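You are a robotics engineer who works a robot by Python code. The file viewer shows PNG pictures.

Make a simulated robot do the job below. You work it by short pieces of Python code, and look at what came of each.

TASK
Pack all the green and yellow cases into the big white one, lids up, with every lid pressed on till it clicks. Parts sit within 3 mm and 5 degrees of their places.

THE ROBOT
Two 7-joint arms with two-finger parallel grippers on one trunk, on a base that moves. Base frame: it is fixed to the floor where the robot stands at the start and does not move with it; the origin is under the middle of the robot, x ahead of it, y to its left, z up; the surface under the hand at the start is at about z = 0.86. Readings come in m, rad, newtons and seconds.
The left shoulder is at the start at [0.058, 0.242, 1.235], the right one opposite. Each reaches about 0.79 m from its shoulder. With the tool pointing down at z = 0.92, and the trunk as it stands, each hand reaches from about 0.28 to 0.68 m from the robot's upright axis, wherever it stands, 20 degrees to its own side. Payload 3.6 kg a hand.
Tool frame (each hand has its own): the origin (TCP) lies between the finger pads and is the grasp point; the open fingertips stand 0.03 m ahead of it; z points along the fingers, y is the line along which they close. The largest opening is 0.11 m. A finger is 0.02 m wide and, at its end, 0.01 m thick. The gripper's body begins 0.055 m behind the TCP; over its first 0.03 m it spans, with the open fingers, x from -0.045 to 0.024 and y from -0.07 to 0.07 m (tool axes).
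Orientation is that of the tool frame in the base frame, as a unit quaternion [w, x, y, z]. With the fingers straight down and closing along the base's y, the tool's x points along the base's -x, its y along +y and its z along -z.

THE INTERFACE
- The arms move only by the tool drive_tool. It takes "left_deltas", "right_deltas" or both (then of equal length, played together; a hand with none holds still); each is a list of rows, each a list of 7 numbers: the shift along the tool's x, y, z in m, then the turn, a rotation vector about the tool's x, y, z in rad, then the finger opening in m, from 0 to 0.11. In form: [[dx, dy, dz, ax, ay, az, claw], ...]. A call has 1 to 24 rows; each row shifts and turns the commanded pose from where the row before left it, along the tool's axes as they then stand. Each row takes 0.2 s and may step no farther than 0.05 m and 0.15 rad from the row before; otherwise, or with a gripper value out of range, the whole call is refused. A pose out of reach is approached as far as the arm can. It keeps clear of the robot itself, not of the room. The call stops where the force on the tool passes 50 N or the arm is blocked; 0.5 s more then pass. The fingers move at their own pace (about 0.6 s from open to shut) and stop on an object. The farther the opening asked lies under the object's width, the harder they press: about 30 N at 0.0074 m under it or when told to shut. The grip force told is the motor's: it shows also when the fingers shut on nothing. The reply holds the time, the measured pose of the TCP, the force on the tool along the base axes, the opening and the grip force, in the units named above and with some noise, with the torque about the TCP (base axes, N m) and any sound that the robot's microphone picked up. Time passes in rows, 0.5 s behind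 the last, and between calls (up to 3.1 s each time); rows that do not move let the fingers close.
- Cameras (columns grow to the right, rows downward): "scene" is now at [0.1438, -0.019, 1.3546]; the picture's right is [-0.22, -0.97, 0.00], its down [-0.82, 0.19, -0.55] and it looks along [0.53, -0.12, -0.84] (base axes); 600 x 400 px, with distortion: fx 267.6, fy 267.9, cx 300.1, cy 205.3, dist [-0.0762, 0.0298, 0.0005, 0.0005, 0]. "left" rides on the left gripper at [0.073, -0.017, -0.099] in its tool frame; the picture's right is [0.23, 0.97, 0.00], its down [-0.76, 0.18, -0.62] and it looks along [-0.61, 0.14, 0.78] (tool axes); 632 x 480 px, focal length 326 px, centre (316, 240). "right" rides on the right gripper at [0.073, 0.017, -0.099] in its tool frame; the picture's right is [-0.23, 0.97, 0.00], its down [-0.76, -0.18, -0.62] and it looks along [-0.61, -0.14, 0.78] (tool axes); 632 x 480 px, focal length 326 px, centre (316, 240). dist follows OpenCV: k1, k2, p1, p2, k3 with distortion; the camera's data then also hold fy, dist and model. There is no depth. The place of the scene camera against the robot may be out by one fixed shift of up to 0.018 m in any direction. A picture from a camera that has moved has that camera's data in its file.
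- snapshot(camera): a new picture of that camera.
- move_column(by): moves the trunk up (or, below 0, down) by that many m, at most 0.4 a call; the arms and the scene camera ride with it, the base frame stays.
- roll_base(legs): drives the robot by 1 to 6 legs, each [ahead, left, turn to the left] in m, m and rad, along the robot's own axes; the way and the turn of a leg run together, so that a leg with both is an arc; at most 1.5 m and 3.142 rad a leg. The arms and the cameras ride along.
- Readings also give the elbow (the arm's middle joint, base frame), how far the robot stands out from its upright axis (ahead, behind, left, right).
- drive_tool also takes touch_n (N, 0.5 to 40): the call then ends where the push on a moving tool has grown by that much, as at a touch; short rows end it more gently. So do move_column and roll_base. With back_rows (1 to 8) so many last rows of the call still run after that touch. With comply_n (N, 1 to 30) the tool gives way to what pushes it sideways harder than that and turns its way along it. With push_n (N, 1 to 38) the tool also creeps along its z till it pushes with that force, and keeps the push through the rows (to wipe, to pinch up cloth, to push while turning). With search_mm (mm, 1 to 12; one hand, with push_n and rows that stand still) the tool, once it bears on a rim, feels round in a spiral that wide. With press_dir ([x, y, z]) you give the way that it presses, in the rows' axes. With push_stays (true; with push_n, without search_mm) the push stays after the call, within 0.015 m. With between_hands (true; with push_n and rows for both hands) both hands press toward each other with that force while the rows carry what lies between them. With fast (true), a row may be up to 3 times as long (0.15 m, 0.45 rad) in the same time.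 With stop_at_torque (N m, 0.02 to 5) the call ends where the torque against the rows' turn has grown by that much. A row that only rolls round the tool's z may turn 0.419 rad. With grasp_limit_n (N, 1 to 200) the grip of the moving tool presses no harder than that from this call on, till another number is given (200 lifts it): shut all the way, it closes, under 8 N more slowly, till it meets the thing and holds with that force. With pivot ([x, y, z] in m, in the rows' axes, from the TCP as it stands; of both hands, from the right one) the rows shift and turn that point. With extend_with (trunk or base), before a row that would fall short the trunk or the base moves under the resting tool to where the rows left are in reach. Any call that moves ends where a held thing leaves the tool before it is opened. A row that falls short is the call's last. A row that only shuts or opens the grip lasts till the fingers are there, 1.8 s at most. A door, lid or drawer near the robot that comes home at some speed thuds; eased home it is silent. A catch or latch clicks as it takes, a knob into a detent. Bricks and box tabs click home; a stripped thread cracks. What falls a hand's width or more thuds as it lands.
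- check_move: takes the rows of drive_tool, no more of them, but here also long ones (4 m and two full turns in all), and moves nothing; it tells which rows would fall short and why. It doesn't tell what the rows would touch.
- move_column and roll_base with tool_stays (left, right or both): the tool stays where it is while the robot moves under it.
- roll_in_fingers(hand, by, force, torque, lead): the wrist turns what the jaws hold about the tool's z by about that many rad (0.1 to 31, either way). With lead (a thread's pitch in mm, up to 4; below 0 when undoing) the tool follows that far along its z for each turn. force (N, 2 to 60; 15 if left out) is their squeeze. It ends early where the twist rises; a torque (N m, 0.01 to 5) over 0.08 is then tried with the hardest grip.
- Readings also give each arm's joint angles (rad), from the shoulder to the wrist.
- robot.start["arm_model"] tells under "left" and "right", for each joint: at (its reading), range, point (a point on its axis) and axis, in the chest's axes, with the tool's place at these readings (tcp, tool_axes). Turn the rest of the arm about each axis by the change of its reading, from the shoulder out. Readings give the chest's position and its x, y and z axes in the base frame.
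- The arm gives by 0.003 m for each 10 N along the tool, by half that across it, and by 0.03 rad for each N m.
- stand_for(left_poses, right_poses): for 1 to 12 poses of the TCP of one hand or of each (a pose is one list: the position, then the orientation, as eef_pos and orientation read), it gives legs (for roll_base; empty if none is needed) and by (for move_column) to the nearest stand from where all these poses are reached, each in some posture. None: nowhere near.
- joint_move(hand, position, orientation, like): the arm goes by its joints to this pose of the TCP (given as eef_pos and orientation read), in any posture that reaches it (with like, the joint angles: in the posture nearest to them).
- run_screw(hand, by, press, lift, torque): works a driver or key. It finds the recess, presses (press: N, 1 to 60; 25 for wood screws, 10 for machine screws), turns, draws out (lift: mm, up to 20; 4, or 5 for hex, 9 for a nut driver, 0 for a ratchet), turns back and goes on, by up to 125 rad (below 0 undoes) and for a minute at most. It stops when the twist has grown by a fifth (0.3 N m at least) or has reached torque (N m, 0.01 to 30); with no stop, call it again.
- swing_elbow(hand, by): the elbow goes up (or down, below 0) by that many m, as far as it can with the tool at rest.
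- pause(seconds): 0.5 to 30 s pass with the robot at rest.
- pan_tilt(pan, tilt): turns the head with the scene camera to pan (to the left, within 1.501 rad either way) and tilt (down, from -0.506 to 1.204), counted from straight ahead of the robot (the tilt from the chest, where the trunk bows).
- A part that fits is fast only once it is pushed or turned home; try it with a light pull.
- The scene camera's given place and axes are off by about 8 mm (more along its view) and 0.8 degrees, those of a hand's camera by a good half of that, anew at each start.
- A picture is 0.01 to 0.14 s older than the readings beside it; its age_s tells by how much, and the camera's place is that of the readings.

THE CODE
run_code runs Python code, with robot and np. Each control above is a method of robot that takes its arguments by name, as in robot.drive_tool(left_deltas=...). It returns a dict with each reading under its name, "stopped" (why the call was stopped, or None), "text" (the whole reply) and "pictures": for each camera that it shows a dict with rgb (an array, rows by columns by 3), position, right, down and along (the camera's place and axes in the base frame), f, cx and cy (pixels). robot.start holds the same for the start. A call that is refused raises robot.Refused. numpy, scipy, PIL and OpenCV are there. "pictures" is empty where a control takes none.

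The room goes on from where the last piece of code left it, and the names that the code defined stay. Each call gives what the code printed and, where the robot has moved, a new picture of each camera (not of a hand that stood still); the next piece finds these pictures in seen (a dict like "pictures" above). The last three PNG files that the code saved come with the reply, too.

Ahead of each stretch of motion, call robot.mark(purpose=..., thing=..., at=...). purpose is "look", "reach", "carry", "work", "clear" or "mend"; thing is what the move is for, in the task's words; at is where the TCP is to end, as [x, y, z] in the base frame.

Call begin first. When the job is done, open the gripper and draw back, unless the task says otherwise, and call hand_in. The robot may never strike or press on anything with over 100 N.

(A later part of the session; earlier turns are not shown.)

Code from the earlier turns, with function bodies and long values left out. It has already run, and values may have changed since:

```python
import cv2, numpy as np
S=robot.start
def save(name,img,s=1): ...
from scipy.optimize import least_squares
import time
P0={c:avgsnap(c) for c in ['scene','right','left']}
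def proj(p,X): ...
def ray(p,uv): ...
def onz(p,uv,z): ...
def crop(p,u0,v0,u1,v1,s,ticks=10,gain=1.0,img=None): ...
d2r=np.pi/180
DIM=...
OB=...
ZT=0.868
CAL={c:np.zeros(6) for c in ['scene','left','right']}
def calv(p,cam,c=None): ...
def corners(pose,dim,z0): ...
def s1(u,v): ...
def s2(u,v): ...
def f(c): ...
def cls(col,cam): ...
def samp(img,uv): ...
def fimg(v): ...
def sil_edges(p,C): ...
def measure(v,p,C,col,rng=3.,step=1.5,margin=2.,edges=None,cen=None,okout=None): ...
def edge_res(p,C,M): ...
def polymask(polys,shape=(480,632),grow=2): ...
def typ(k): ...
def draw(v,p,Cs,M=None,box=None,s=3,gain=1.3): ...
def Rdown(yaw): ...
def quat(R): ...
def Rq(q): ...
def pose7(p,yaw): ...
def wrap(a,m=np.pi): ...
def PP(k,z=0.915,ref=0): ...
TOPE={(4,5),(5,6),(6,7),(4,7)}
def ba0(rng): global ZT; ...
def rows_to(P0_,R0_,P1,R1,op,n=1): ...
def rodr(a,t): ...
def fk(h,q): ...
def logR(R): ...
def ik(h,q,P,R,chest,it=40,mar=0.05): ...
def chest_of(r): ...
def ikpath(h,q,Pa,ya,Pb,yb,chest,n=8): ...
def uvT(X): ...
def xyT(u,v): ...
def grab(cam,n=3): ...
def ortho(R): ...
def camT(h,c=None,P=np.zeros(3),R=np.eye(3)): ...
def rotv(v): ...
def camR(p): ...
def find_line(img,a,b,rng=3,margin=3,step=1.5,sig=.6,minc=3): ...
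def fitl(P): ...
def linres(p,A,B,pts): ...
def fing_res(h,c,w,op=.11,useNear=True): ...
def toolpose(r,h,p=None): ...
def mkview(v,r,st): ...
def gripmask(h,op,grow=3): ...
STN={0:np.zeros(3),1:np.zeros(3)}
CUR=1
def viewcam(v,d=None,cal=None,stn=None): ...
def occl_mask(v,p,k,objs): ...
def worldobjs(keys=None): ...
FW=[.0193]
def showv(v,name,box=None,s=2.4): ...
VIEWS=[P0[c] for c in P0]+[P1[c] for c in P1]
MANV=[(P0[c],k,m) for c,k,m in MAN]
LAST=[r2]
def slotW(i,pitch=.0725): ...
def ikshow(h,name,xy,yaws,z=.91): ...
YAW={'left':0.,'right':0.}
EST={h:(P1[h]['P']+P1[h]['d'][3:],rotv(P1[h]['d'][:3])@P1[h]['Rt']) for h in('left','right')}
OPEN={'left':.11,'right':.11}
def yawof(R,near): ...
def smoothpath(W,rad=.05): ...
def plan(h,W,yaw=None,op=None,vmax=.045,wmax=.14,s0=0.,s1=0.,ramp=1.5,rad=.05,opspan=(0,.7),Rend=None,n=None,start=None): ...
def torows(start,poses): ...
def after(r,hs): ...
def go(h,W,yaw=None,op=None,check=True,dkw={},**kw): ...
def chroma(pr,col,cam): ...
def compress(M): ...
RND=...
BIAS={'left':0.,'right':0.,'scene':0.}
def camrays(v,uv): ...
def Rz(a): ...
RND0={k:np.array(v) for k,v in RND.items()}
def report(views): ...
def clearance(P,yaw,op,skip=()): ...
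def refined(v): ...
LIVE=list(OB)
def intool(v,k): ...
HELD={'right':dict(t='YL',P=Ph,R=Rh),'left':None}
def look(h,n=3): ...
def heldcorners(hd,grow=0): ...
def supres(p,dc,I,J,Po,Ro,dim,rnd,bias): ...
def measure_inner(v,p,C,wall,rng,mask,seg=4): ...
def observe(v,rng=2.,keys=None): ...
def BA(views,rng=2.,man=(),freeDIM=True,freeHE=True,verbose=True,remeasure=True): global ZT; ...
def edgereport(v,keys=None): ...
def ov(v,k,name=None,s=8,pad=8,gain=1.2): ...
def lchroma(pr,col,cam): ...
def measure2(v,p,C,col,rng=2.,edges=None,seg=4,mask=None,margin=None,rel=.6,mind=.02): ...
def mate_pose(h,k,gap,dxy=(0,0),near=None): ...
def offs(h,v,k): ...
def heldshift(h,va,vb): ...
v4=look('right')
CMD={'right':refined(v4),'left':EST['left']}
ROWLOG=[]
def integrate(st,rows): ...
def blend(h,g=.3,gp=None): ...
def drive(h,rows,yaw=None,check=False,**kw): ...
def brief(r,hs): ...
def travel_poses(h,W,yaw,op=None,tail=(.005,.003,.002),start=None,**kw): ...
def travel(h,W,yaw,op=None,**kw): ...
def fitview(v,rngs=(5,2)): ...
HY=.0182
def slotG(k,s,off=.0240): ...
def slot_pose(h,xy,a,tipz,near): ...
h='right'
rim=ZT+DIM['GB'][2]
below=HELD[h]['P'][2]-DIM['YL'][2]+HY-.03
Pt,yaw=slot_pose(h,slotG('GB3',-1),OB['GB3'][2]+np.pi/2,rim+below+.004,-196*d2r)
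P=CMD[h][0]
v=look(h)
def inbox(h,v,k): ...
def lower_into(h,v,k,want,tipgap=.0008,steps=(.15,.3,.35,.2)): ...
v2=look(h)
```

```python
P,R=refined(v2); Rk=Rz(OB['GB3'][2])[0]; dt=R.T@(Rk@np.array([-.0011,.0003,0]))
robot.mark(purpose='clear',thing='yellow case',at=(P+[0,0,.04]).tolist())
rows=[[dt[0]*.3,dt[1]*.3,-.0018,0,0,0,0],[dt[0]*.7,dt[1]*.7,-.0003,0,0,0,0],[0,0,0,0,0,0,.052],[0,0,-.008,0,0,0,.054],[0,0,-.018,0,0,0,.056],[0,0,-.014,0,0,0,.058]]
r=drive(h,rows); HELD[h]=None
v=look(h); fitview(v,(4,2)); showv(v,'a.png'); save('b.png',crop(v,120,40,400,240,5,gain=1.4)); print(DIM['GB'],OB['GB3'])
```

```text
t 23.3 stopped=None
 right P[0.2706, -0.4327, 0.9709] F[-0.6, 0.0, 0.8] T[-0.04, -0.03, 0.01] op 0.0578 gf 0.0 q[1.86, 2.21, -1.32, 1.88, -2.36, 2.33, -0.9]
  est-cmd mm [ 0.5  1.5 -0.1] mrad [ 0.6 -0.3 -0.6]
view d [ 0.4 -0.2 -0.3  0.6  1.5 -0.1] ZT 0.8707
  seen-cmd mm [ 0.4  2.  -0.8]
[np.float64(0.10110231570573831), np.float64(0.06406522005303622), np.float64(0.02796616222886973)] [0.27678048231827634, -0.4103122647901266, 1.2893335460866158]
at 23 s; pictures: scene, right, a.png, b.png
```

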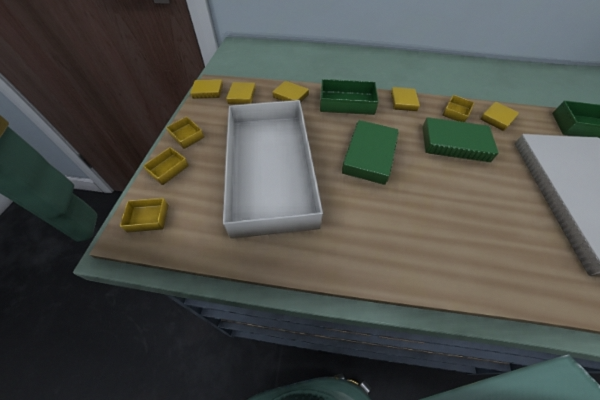

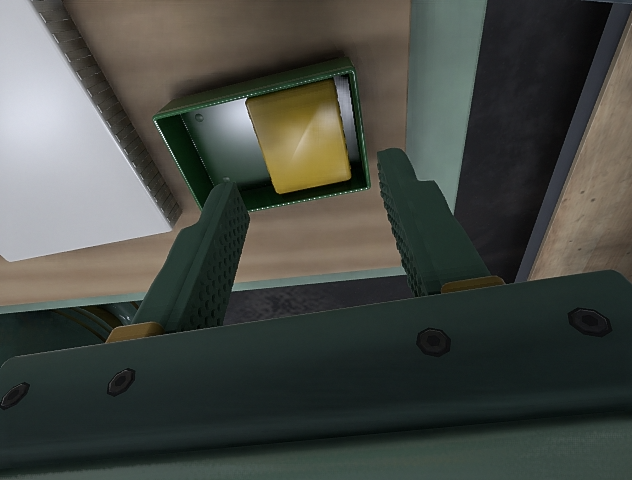

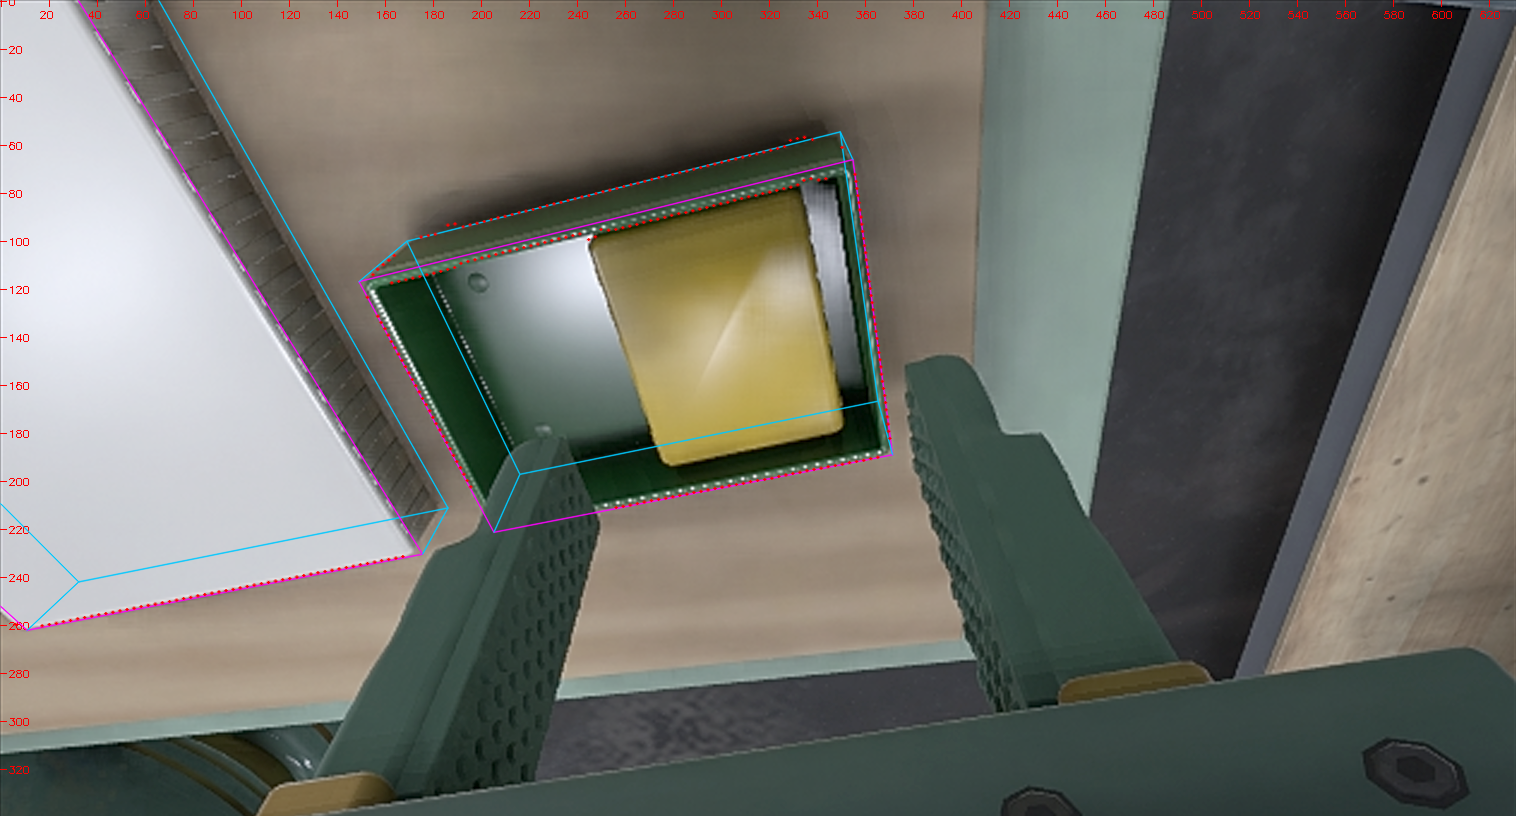

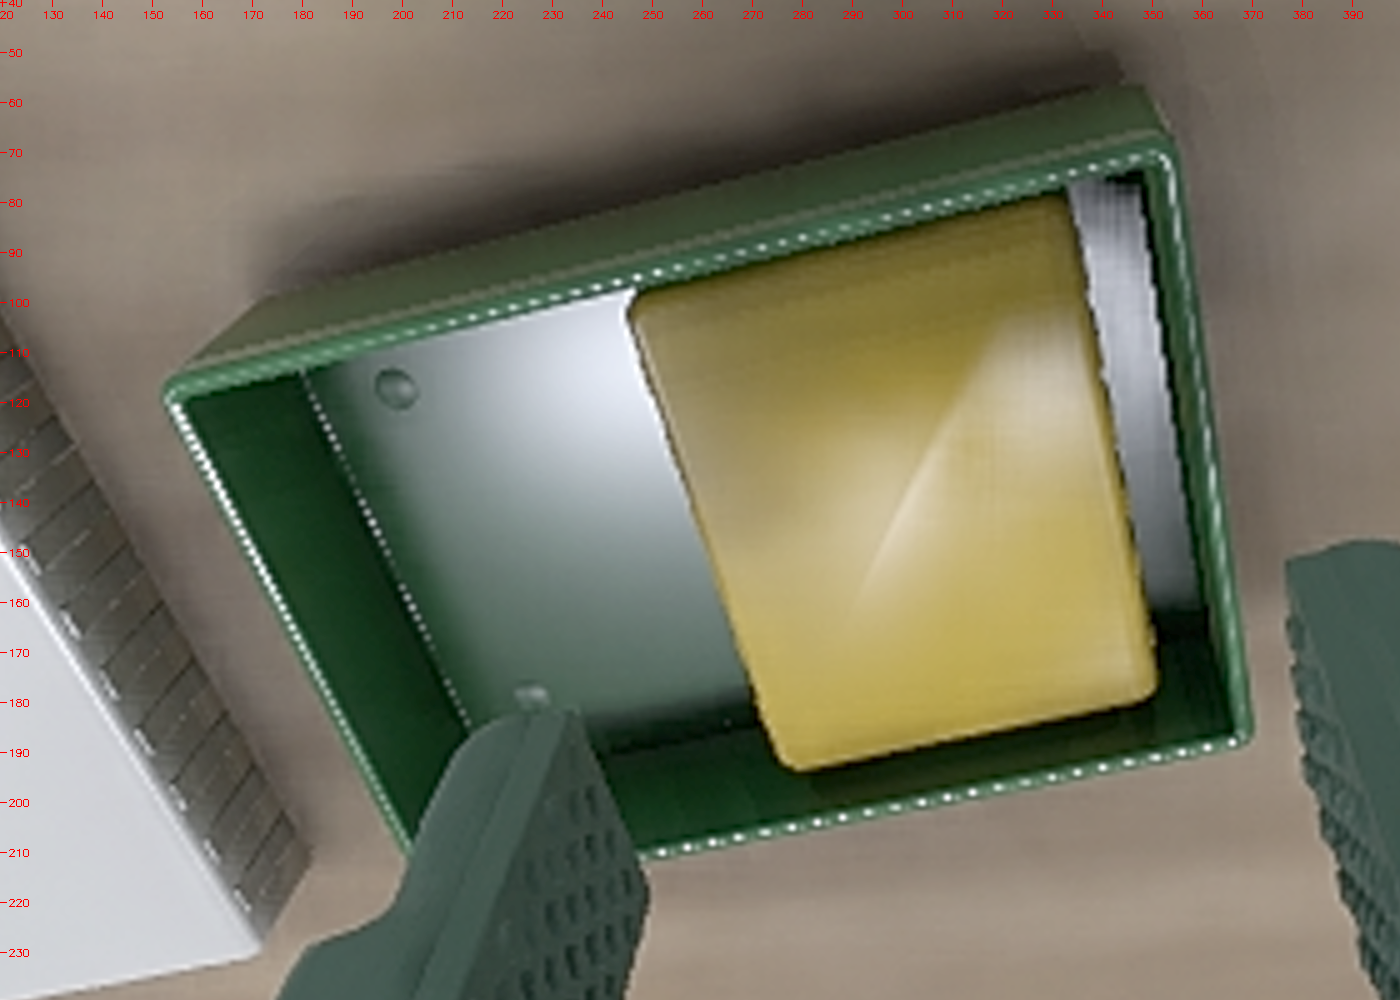

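```python
def fit_inside(v,t,pose,z0,rngs=(12,5,2),col=None,freez=False,mask=None,edges=TOPE,show=None):
    "fit a lid (type t) whose lower rim is at height z0, by its top edges"
    p=viewcam(v); x=np.r_[pose,z0]
    for g in rngs:
        C=corners(x,DIM[t],x[3]); Ct=C.copy(); Ct[:4,2]=Ct[4:,2]-1e-5
        M=[]
        uv=proj(p,C[4:]); m=v['mask'] if mask is None else mask
        Cq=np.r_[C[4:]+(C[4:].mean(0)-C[4:])*.3,C[4:]]
        M=measure2(v,p,Cq,t[0],rng=g,mask=m,edges=edges); c=np.array(compress(M)); n=len(c)
        def f(y):
            r=supres(p,camrays(v,c[:,2:4]),c[:,0].astype(int),c[:,1].astype(int),np.tile([y[0],y[1],y[3]],(n,1)),np.tile(Rz(y[2]),(n,1,1)),np.tile(DIM[t],(n,1)),np.tile(RND[t],(n,1)),0)*c[:,4]
            return np.r_[r,(y[3]-z0)/(.003 if freez else .0003),(y[:2]-pose[:2])/.02]
        r=least_squares(f,x,x_scale=.001,loss='soft_l1'); x=r.x
    if show: 
        uv=proj(p,corners(x,DIM[t],x[3])); b=(int(uv[:,0].min()-15),int(uv[:,1].min()-15),int(uv[:,0].max()+15),int(uv[:,1].max()+15))
        save(show,draw(v,p,[corners(x,DIM[t],x[3])],[M],b,5))
    return x,np.round(r.fun[:n]/c[:,4],2)
def rel(x,k):
    q=Rz(OB[k][2])[0][:2,:2].T@(np.array(x[:2])-OB[k][:2]); return np.round(q*1000,1),round(wrap(x[2]-OB[k][2]-np.pi/2)/d2r,1)
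x,res=fit_inside(v,'YL',np.r_[slotG('GB3',-1,.018),OB['GB3'][2]+np.pi/2],ZT+.002+.0053,show='a.png',freez=True); print(rel(x,'GB3'),(x[3]-ZT)*1000,res)
P,R=refined(v); print(rel([P[0],P[1],0],'GB3'),P)
```

```text
(array([-17.9,  -0.3]), np.float64(-0.2)) 8.851717035579965 [ 0.13  0.18  0.12  0.23 -0.08 -0.05 -0.05 -0.  ]
(array([-22.3,  -0. ]), 16.1) [ 0.27062551 -0.43172301  0.97023695]
at 23 s; pictures: a.png
```

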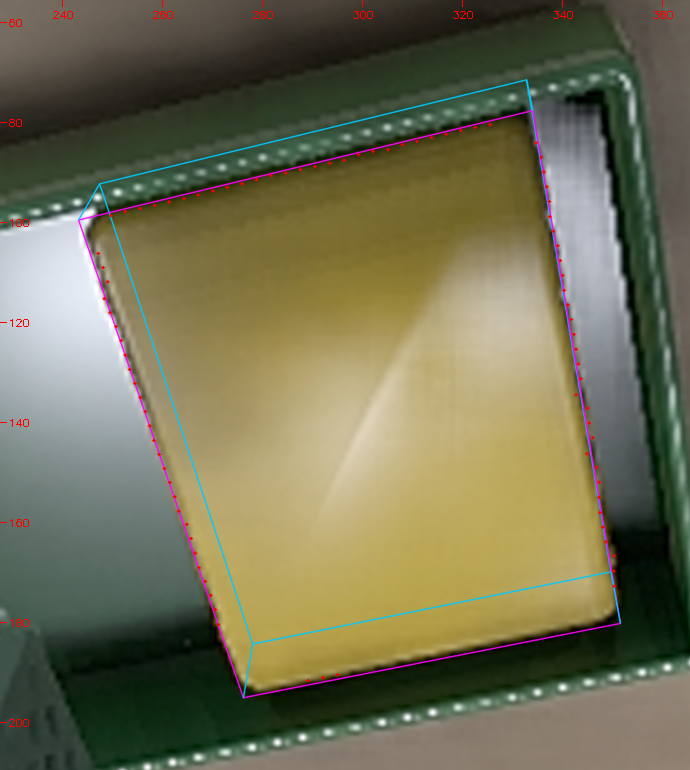

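```python
blend(h,.3,1.)
c=slotG('GB3',-1,.0258); Pm=np.array([c[0],c[1],ZT+.0155+.03])
robot.mark(purpose='mend',thing='yellow case',at=Pm.tolist())
poses,yaw=plan(h,[Pm+[0,0,.03],Pm],YAW[h]+0,.072,vmax=.018,opspan=(0,.4),start=CMD[h])
r=drive(h,torows(CMD[h],poses),yaw)
v2=look(h); v2['keys']=list(LIVE); fitview(v2,(4,2)); P,R=refined(v2); print(rel([P[0],P[1],0],'GB3'),(P[2]-.03-ZT)*1000); showv(v2,'a.png')
```

```text
t 24.8 stopped=None
 right P[0.2688, -0.4364, 0.9158] F[-0.4, 0.2, 0.2] T[0.01, 0.02, 0.0] op 0.0716 gf 0.1 q[1.98, 2.24, -1.52, 1.9, -2.37, 2.18, -0.83]
  est-cmd mm [-0.8 -1.3 -0.4] mrad [ 2.  -0.3  2. ]
view d [ 0.3 -0.4 -0.   0.6  1.   0.1] ZT 0.8705
  seen-cmd mm [0.3 0.4 0.4]
(array([-25.6,  -0.1]), 16.1) 15.908841628610393
at 25 s; pictures: scene, right, a.png
```

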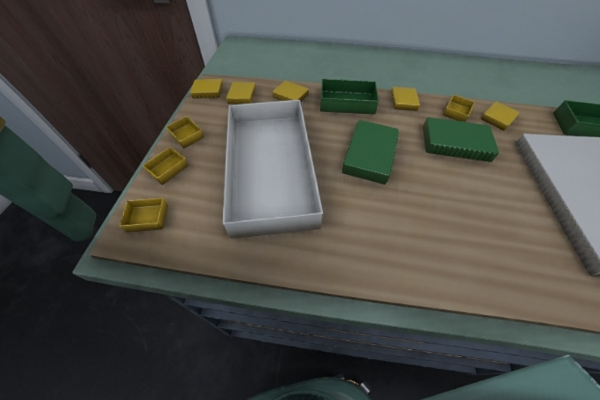

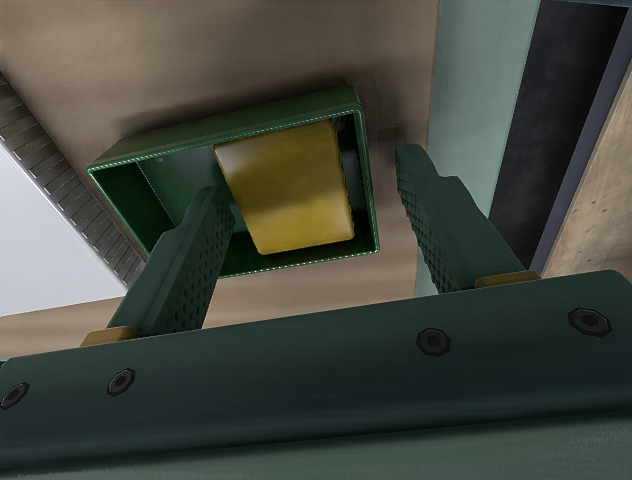

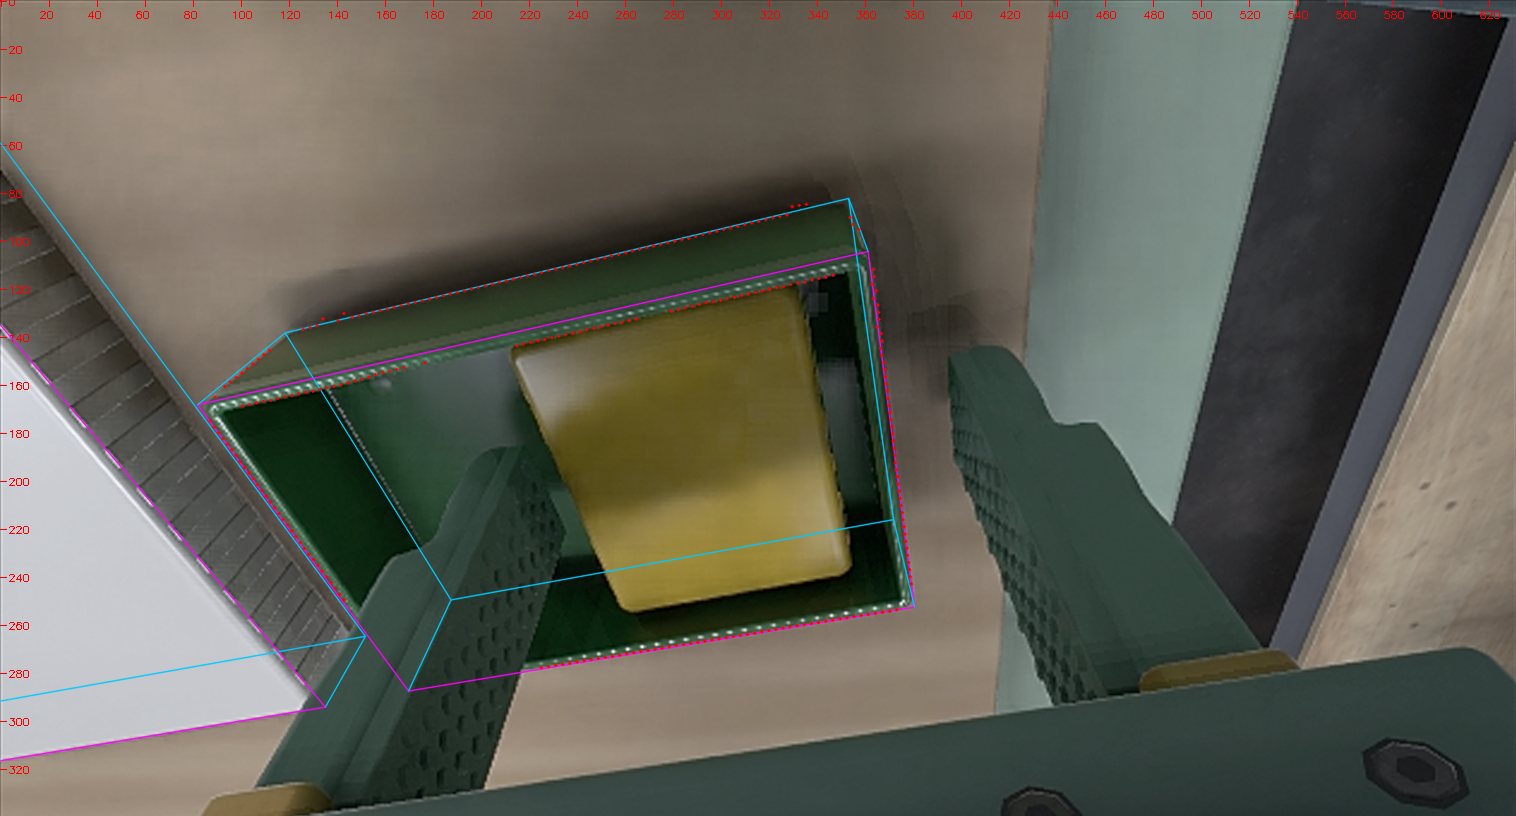

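```python
r=drive(h,[[0,0,0,0,0,0,o] for o in (.061,.057,.053,.0492)])
OB['GB3b']=list(OB['GB3']); LIVE[LIVE.index('GB3')]='GB3b'
v3=look(h); fitview(v3,(3,2)); print(OB['GB3'],OB['GB3b'])
x,res=fit_inside(v3,'YL',np.r_[slotG('GB3b',-1,.024),OB['GB3b'][2]+np.pi/2],ZT+.002+.0053,rngs=(6,3,2),show='a.png',freez=True); print(rel(x,'GB3b'),(x[3]-ZT)*1000,res)
```

```text
t 26.2 stopped=None
 right P[0.2693, -0.4369, 0.9158] F[-0.1, 0.0, 0.1] T[-0.02, -0.02, -0.02] op 0.0489 gf 0.0 q[1.97, 2.24, -1.52, 1.9, -2.37, 2.18, -0.82]
  >> right_mean force: [-0.22, -0.01, 0.01]
  est-cmd mm [-0.1 -1.4 -0.3] mrad [-0.3  2.1 -4.6]
view d [-0.  -0.1 -0.   0.   0.1  0. ] ZT 0.8705
  seen-cmd mm [ 1.  -0.8  0.5]
[0.27675025305910483, -0.4104886779796875, 1.2890227568122792] [0.2770967354918383, -0.41115756559006383, 1.289606442831446]
(array([-25.5,  -0.9]), np.float64(-0.3)) 9.618776256905326 [ 0.26 -0.06  0.04 -0.01 -0.01  0.01 -0.01  0.01]
at 26 s; pictures: scene, right, a.png
```

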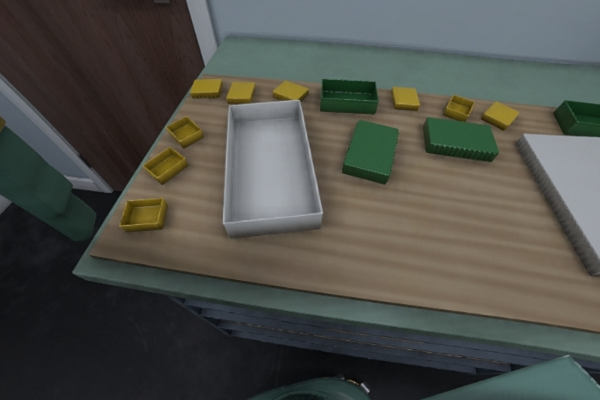

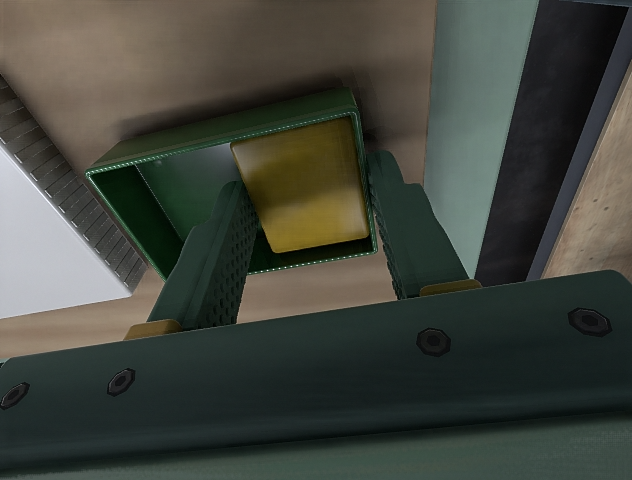

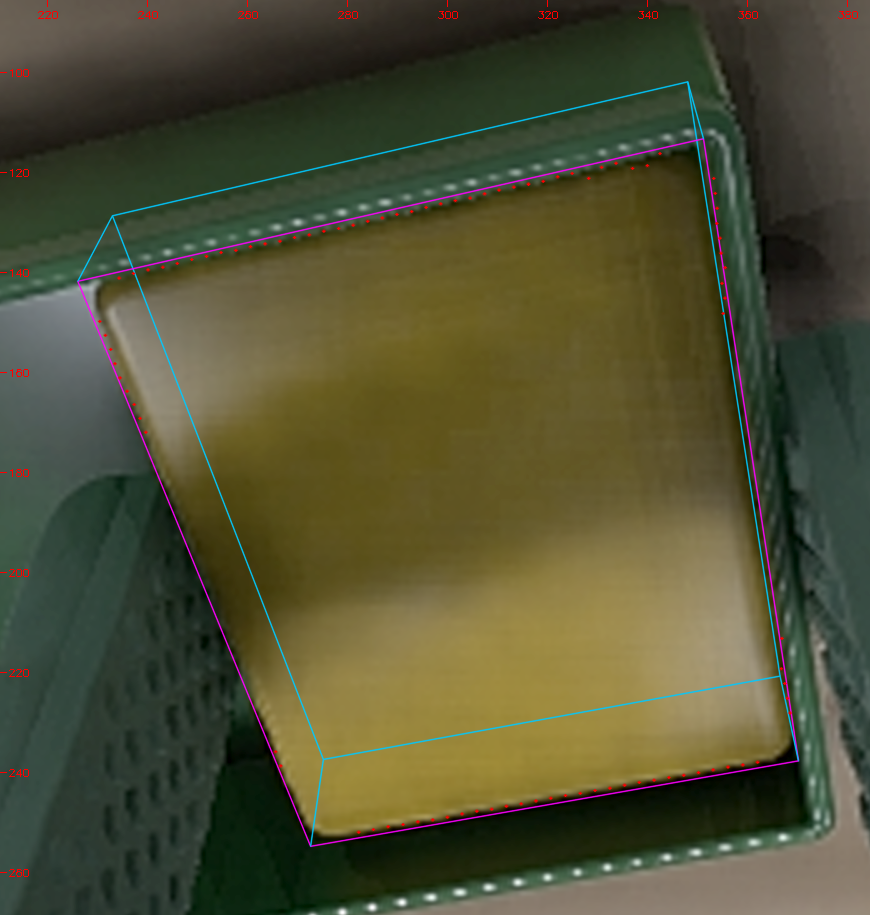

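```python
from scipy.optimize._numdiff import approx_derivative, group_columns
from scipy.sparse import csr_matrix
def BA(views,rng=2.,man=(),verbose=True,remeasure=True,nfev=10):
    global ZT
    if remeasure:
        for v in (views if remeasure is True else remeasure): observe(v,rng)
    ks=list(OB); ts=list(DIM); ti=np.array([ts.index(typ(k)) for k in ks]); sts=[s for s in STN if s!=CUR]; cams=list(BIAS)
    E=[np.concatenate([np.c_[np.full(len(c),ks.index(k)),c] for k,(M,c) in v['obs'].items()]) if v['obs'] else np.zeros((0,6)) for v in views]
    DC=[camrays(v,e[:,3:5]) if len(e) else None for v,e in zip(views,E)]
    x0=np.r_[np.ravel([OB[k] for k in ks]),np.ravel([list(DIM[t])+list(RND[t]) for t in ts]),CAL['left'],CAL['right'],ZT,FW[0],[BIAS[c]/1000 for c in BIAS],np.ravel([STN[s] for s in sts]),np.ravel([v['d'] for v in views])]
    no=3*len(ks); nd=8*len(ts); r0=np.array([RND0[t] for t in ts]); ng=len(x0)-6*len(views); nb=no+nd
    def un(x):
        o=x[:no].reshape(-1,3); d=x[no:nb].reshape(-1,8).copy(); d[:,6:]*=r0[:,3:]!=0; x=x[nb:]
        st=dict(zip(sts,x[17:17+3*len(sts)].reshape(-1,3))); st[CUR]=np.zeros(3)
        return o,d,{'left':x[:6],'right':x[6:12]},x[12],x[13],dict(zip(BIAS,x[14:17]*1000)),st,x[17+3*len(sts):].reshape(-1,6)
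    mean=x0.copy(); sd=np.full(len(x0),1.); sd[:no]=.05
    m=mean[no:nb].reshape(-1,8); m[:,3:]=r0; s=sd[no:nb].reshape(-1,8); s[:,3:]=.0003
    mean[nb:nb+12]=0; sd[nb:nb+12]=([.006]*3+[.004,.004,.008])*2; mean[nb+14:]=0; sd[nb+14:nb+17]=.00015; sd[nb+17:ng]=.001
    for n,v in enumerate(views): sd[ng+6*n:ng+6*n+6]=[.01]*6 if v['cam']=='scene' else [.0014]*3+[.0007]*3
    rowsp=[]
    def f(x,sp=False):
        o,d,ca,z,w,bi,st,dd=un(x); Ro=Rz(o[:,2]); Po=np.c_[o[:,:2],np.full(len(o),z)]; out=[]
        for n,(v,e,dc,dv) in enumerate(zip(views,E,DC,dd)):
            p=viewcam(v,dv,ca,st); oi=e[:,0].astype(int); own=list(oi)
            if len(e): out.append(supres(p,dc,e[:,1].astype(int),e[:,2].astype(int),Po[oi],Ro[oi],d[ti[oi],:3],d[ti[oi],3:],bi[v['cam']])*e[:,5]*(.4 if v['cam']=='scene' else 1))
            for vv,k,m in man:
                if vv is v: out.append((proj(p,corners(o[ks.index(k)],d[ts.index(typ(k))],z)[list(m)])-np.array(list(m.values()))).ravel()/1.2); own+=[ks.index(k)]*(2*len(m))
            if sp:
                com=[nb+12,nb+14+cams.index(v['cam'])]+list(range(ng+6*n,ng+6*n+6))+({'left':list(range(nb,nb+6)),'right':list(range(nb+6,nb+12)),'scene':[]}[v['cam']])+([nb+17+3*sts.index(v['st'])+j for j in range(3)] if v['st'] in sts else [])
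                for i in own: rowsp.append(com+[3*i,3*i+1,3*i+2]+list(range(no+8*ti[i],no+8*ti[i]+8)))
        r=np.concatenate(out); r=r/(1+(r/1.2)**2)**.35; fr=[]
        for j,h in enumerate(ca):
            fr.append(fing_res(h,ca[h],w)*1.5)
            if sp: rowsp.extend([list(range(nb+6*j,nb+6*j+6))+[nb+13]]*len(fr[-1]))
        if sp: rowsp.extend([[i] for i in range(len(x))])
        return np.r_[r,np.concatenate(fr),(x-mean)/sd]
    f0=f(x0,True); A=csr_matrix((np.ones(sum(map(len,rowsp))),np.concatenate(rowsp),np.r_[0,np.cumsum([len(a) for a in rowsp])]),shape=(len(f0),len(x0))); G=group_columns(A)
    x=x0.copy(); lam=1e-6
    for it in range(nfev):
        J=approx_derivative(f,x,method='2-point',abs_step=1e-6,f0=f0,sparsity=(A,G)); Hs=(J.T@J).toarray(); g=J.T@f0
        for _ in range(6):
            dx=-np.linalg.solve(Hs+lam*np.diag(np.diag(Hs)),g); f1=f(x+dx)
            if f1@f1<f0@f0: break
            lam=max(lam*10,1e-4)
        else: break
        gain=f0@f0-f1@f1; x=x+dx; f0=f1; lam/=10
        if gain<.02: break
    o,d,ca,ZT,FW[0],bi,st,dd=un(x)
    for k,a in zip(ks,o): OB[k]=[float(b) for b in a]
    for k,a in zip(ts,d): DIM[k]=[float(b) for b in a[:3]]; RND[k]=[float(b) for b in a[3:]]
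    CAL.update(ca); STN.update(st); BIAS.update(bi)
    for v,a in zip(views,dd): v['d']=a
    if verbose: print('cost %.1f n %d ZT %.4f it %d'%(f0@f0,len(f0),ZT,it))
def fitview(v,rngs=(5,2)):
    if not any(v is u for u in VIEWS): VIEWS.append(v)
    for g in rngs: BA(VIEWS,g,MANV,remeasure=[v],verbose=False)
    print('view d',np.round(v['d']*1000,1),'ZT %.4f'%ZT,{k:len(c)//2 for k,(M,c) in v['obs'].items()})
    if v['cam']!='scene':
        h=v['cam']; EST[h]=refined(v); print('  seen-cmd mm',np.round((EST[h][0]-CMD[h][0])*1000,1))
t0=time.time(); BA(VIEWS,2,MANV); print(time.time()-t0); report([])
def grasp_pose(k,near,depth=.0048):
    return np.array([OB[k][0],OB[k][1],ZT+DIM[typ(k)][2]-depth+.03]),near+wrap(OB[k][2]-near)
def after_grasp(h,k):
    LIVE.remove(k); OB[k+'g']=list(OB[k]); HELD[h]=None
    v=look(h); v['keys']=LIVE+[k+'g']; fitview(v,(6,3,2)); Ph,Rh=intool(v,k+'g')
    if Rh[0,0]>0: Rh=Rh@np.diag([-1.,-1,1])
    HELD[h]=dict(t=typ(k),P=Ph*[1,.6,1],R=Rh,view=v,key=k+'g'); print('in hand',np.round(Ph*1000,2),np.round(logR(Rh@np.diag([-1.,1,-1]))*1000,1),'grip depth %.1f'%((.03-Ph[2]+DIM[typ(k)][2])*1000)); edgereport(v,[k+'g']); return v
k='YL2'; Pg,yaw=grasp_pose(k,-239*d2r); print(Pg,yaw/d2r,clearance(Pg,yaw,.058))
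blend(h,.3,.7); P,R=CMD[h]
robot.mark(purpose='reach',thing='yellow lid',at=Pg.tolist())
OPEN[h]=.058
poses,yaw=travel_poses(h,[[P[0],P[1],.975],[Pg[0],Pg[1],.975],Pg],yaw,.058,s0=.03,s1=.02,rad=.04,tail=(.008,.004))
poses=[(P,R,.058)]+poses+[(poses[-1][0],poses[-1][1],0.)]
r=drive(h,torows(CMD[h],poses),yaw,True)
vg=after_grasp(h,k); showv(vg,'a.png')
```

```text
cost 186.3 n 2220 ZT 0.8706 it 2
3.1893503665924072
{'WB': [226.6, 118.1, 38.6], 'WL': [233.8, 124.8, 22.1], 'GB': [101.1, 64.1, 28.1], 'GL': [107.0, 66.5, 20.2], 'YB': [50.9, 40.8, 16.7], 'YL': [55.5, 45.3, 13.0]}
{'scene': [8.9, 2.3, -0.9, 13.6, 18.5, 5.1], 'left': [1.1, 1.1, 0.9, -1.6, 3.1, 2.0], 'right': [-5.8, 9.0, -3.2, 2.0, -0.4, 11.1]} [np.float64(0.01931594144909111)] {0: [-0.3, 0.3, 0.3], 1: [0.0, 0.0, 0.0]}
{'WB': [0.44, 0.88, 1.12, 0.0, 2.2], 'WL': [1.2, 0.62, 1.35, 0.58, 0.0], 'GB': [0.46, 0.7, 1.73, 0.0, 2.11], 'GL': [1.25, 0.47, 1.44, 0.92, -0.0], 'YB': [0.45, 0.89, 1.07, -0.0, 1.72], 'YL': [1.3, 0.64, 1.3, 0.23, -0.0]} {'left': np.float64(0.02), 'right': np.float64(0.01), 'scene': np.float64(0.03)}
[ 0.58482604 -0.2861294   0.9087261 ] -238.5968266502393 [('YB4', np.float64(10.8)), ('YL2', np.float64(6.4))]
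t 30.5 stopped=None
 right P[0.5841, -0.2866, 0.9066] F[-0.2, -0.3, 0.9] T[-0.02, 0.04, 0.0] op 0.0449 gf 29.7 q[1.75, 1.26, -1.42, 1.56, -2.27, 2.03, 0.63]
  est-cmd mm [-0.7 -0.5 -2.1] mrad [-1.5  5.4  0.5]
view d [-0.1 -0.2  0.3 -0.5 -0.8  0.5] ZT 0.8706 {'WL': 1, 'GL2': 2, 'YB4': 6, 'YL3': 3, 'YL2g': 4}
  seen-cmd mm [-1.1 -0.8 -0.1]
in hand [-0.45 -0.29 37.41] [3.7 1.  1.2] grip depth 5.5
YL2g 5-4:0.05,0.21(w3.3) 0-3:0.04,-0.01(w4.1) 6-5:-0.01,0.04(w4.9) 7-6:0.37,0.32(w2.0)
at 31 s; pictures: scene, right, a.png
```

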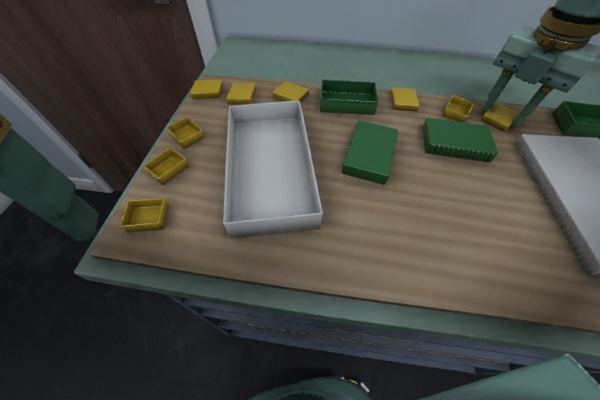

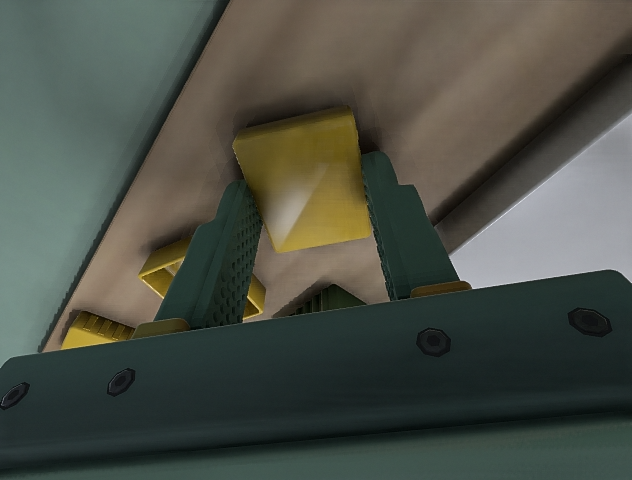

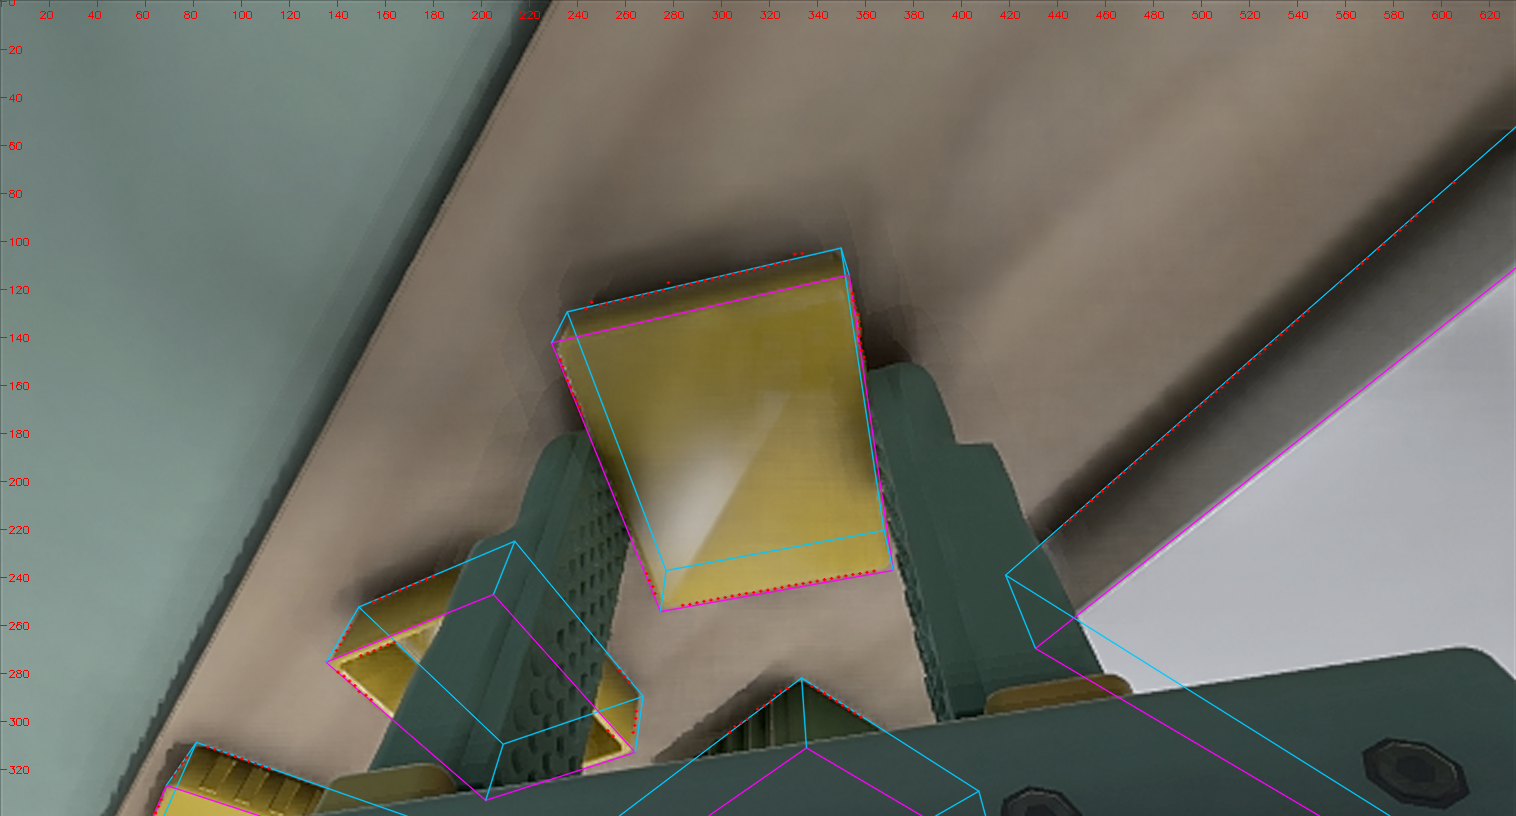

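```python
def az(v,px):
    p=viewcam(v); d=ray(p,px); return p['position'][:2],(d[:,:2]/np.linalg.norm(d[:,:2],axis=1)[:,None])
a,da=az(VIEWS[8],[(497,187),(567,275),(548,172),(632,245)]); b,db=az(P0['scene'],[(525,228),(600,178),(528,243),(600,203)])
print(np.degrees(np.arctan2(da[:,1],da[:,0])),np.degrees(np.arctan2(db[:,1],db[:,0])))
for i in (0,2):
  for j in (0,2):
    t=np.linalg.solve(np.c_[da[i:i+2].mean(0),-db[j:j+2].mean(0)],b-a); X=a+t[0]*da[i:i+2].mean(0); print(X,uvT(X))
```

```text
[-79.45803931 -80.12280721 -70.59149453 -70.8264854 ] [-73.71882574 -73.82360644 -76.53273566 -76.95778456]
[ 0.21239112 -0.29329741] [ 0.30304706 -0.19823177]
[ 0.26008393 -0.55810892] [ 0.44207023 -0.42860603]
[ 0.28662896 -0.54834741] [ 0.46338641 -0.41001716]
[ 0.19842486 -0.29634929] [ 0.29108845 -0.20606514]
at 31 s; pictures: none, as the robot has not moved
```

```python
robot.mark(purpose='look',thing='shelf beside the yellow case',at=EST['right'][0].tolist())
r=robot.pan_tilt(pan=-0.85,tilt=0.55); LAST[0]=r; print(r['head pan, tilt'],r['stopped'])
vs=grab('scene',3); vs['st']=CUR; vs['d']=np.array([0,0,.005,.007,0,-.005]); save('a.png',crop(vs,0,0,600,400,2.6,ticks=20,gain=1.4))
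```

```text
[-0.85, 0.553] None
at 32 s; pictures: scene, a.png
```

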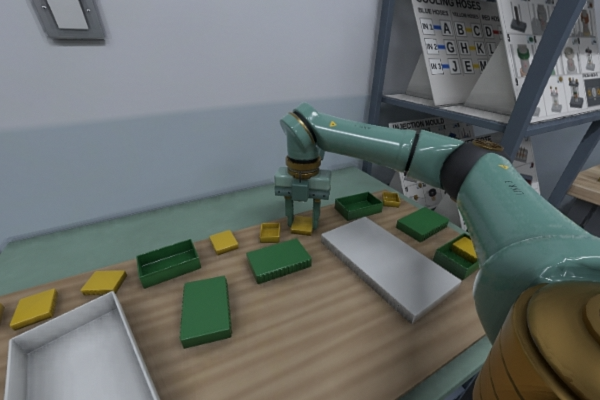

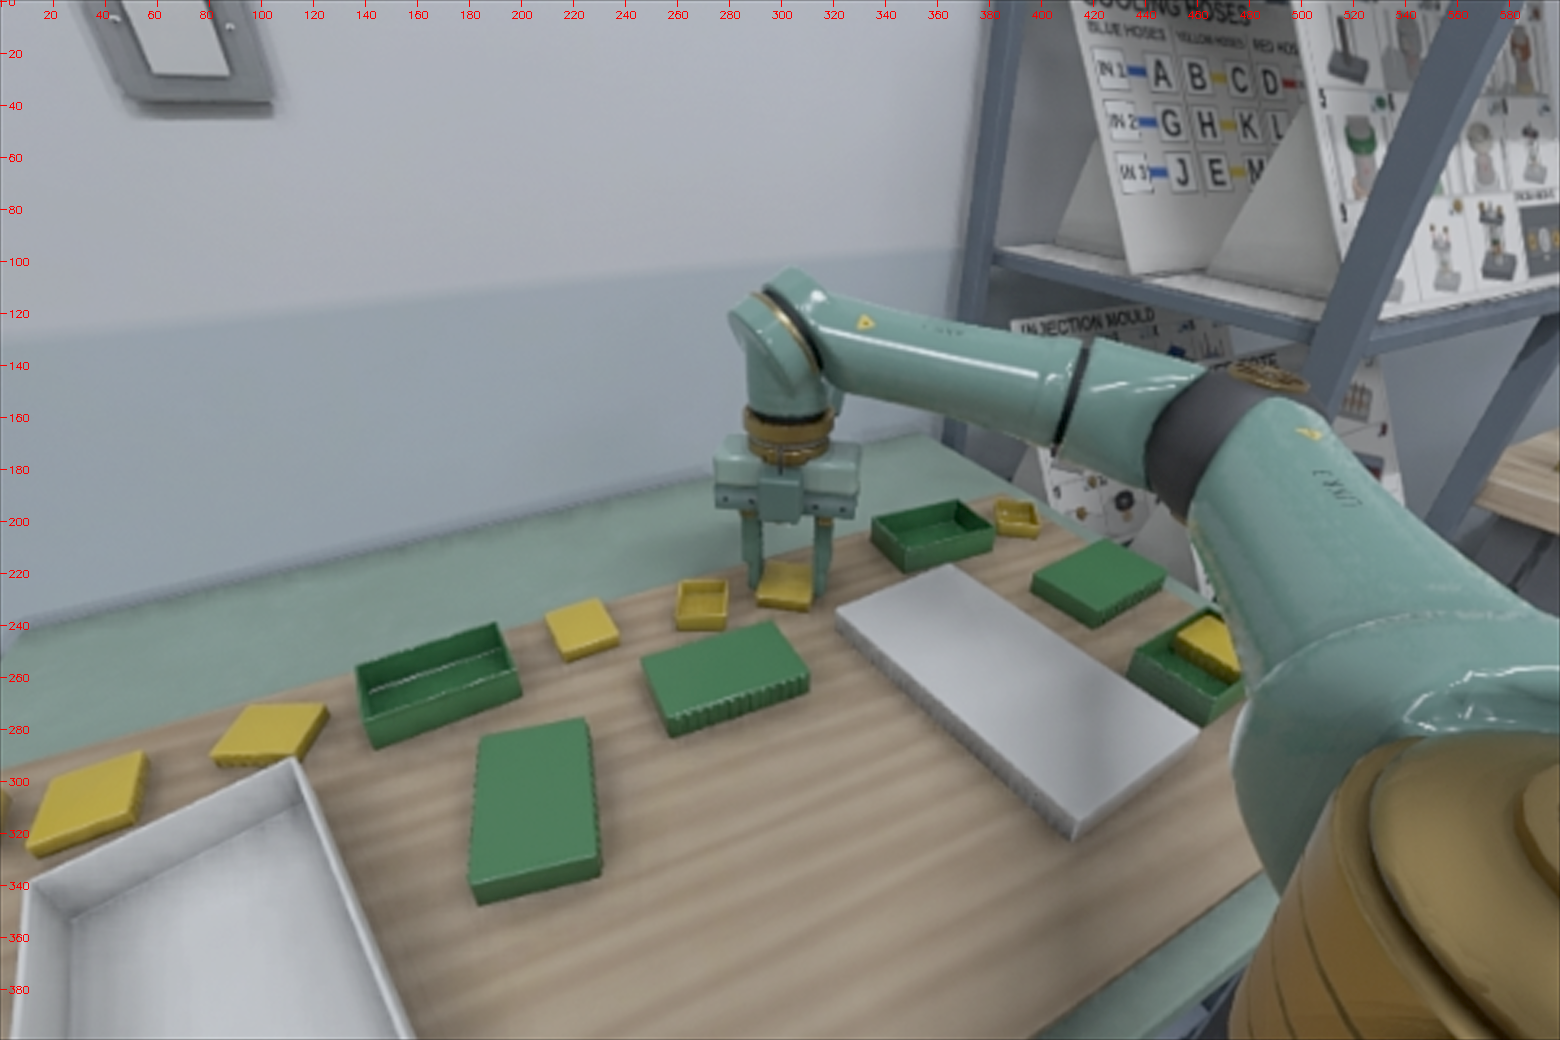

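```python
vs['keys']=[k for k in LIVE]; vs['mask']=polymask([np.array([[270,100],[335,100],[470,135],[600,230],[600,400],[470,400],[470,250],[440,190],[335,160],[335,235],[270,235]])],(400,600))
fitview(vs,(6,3,2))
def inter(a,da,b,db):
    t=np.linalg.solve(np.c_[da,-db],b-a); return a+t[0]*da
c,dc=az(vs,[(502,140),(551,10),(520,150),(578,10)]); print(np.degrees(np.arctan2(dc[:,1],dc[:,0])))
a,da=az(VIEWS[8],[(497,187),(567,275),(548,172),(632,245)])
for i in (0,2): X=inter(c,dc[i:i+2].mean(0),a,da[2-i:4-i].mean(0)); print('near post',X,uvT(X))
for i in (0,2): X=inter(c,dc[i:i+2].mean(0),b,db[i:i+2].mean(0)); print('near post',X,uvT(X))
c,dc=az(vs,[(364,160),(381,10),(371,170),(392,10)]); b2,db2=az(P0['scene'],[(478,108),(555,0),(484,122),(575,0)])
for i in (0,2): X=inter(c,dc[i:i+2].mean(0),b2,db2[i:i+2].mean(0)); print('far post',X,uvT(X))
def tri(obs):
    A=np.zeros((3,3));bb=np.zeros(3)
    for v,px in obs:
        p=viewcam(v); d=ray(p,[px])[0]; M=np.eye(3)-np.outer(d,d); A+=M; bb+=M@p['position']
    X=np.linalg.solve(A,bb); return X,[np.round(proj(viewcam(v),X)-px,1) for v,px in obs]
for n,o in [('poster1 top left',[(vs,(388.5,123)),(P0['scene'],(542,64))]),('rail far end',[(vs,(383,96)),(P0['scene'],(563,18))])]:
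    X,e=tri(o); print(n,np.round(X,3),np.round(uvT(X),3),e)
p=viewcam(vs)
for px in [(383,101),(440,115),(503,133)]:
    d=ray(p,[px])[0]
    for vv in(-.42,-.45):
        t=(vv-uvT(p['position'])[1])/uvT(d)[1]; X=p['position']+t*d; print(px,vv,np.round(uvT(X),3),round(X[2],3))
```

```text
view d [-4.3 -0.5  3.8  1.9 -9.5  2.3] ZT 0.8706 {'WB': 3, 'WL': 4, 'GB1': 4, 'GB2': 2, 'GB3b': 1, 'GL1': 4, 'GL2': 4, 'GL3': 4, 'YB5': 2, 'YL3': 4, 'YL4': 3, 'YL5': 4}
[-87.04237343 -86.6936868  -90.10832639 -89.47463337]
near post [ 0.29628971 -0.57591377] [ 0.4822455  -0.43232342]
near post [ 0.26224035 -0.57003004] [ 0.44833748 -0.43897351]
near post [ 0.29666868 -0.58283967] [ 0.48507027 -0.43865843]
near post [ 0.26223012 -0.56722011] [ 0.44732552 -0.43635211]
far post [ 0.65560216 -0.68008177] [ 0.85507748 -0.40145723]
far post [ 0.64337248 -0.71870457] [ 0.85743068 -0.44190161]
poster1 top left [ 0.602 -0.711  1.028] [ 0.816 -0.449] [array([0., 0.]), array([ 0. , -0.1])]
rail far end [ 0.641 -0.726  1.102] [ 0.858 -0.45 ] [array([-0.2, -0.4]), array([-0.1,  0.7])]
(383, 101) -0.42 [ 0.823 -0.42 ] 1.093
(383, 101) -0.45 [ 0.854 -0.45 ] 1.087
(440, 115) -0.42 [ 0.627 -0.42 ] 1.093
(440, 115) -0.45 [ 0.648 -0.45 ] 1.086
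(503, 133) -0.42 [ 0.478 -0.42 ] 1.089
(503, 133) -0.45 [ 0.491 -0.45 ] 1.082
at 32 s; pictures: none, as the robot has not moved
```

```python
p=viewcam(P0['scene'])
for px in [(583,118),(529,224)]:
    d=ray(p,[px])[0]
    for vv in(-.42,-.45,-.48):
        t=(vv-uvT(p['position'])[1])/uvT(d)[1]; X=p['position']+t*d; print(px,vv,np.round(uvT(X),3),round(X[2],3),np.round(proj(viewcam(vs),X)))
save('a.png',crop(vs,370,90,560,230,7,gain=1.5))
```

```text
(583, 118) -0.42 [ 0.585 -0.42 ] 1.048 [450. 138.]
(583, 118) -0.45 [ 0.616 -0.45 ] 1.029 [445. 141.]
(583, 118) -0.48 [ 0.646 -0.48 ] 1.009 [440. 143.]
(529, 224) -0.42 [ 0.474 -0.42 ] 0.864 [469. 226.]
(529, 224) -0.45 [ 0.497 -0.45 ] 0.832 [464. 229.]
(529, 224) -0.48 [ 0.52 -0.48] 0.8 [459. 231.]
at 32 s; pictures: a.png
```

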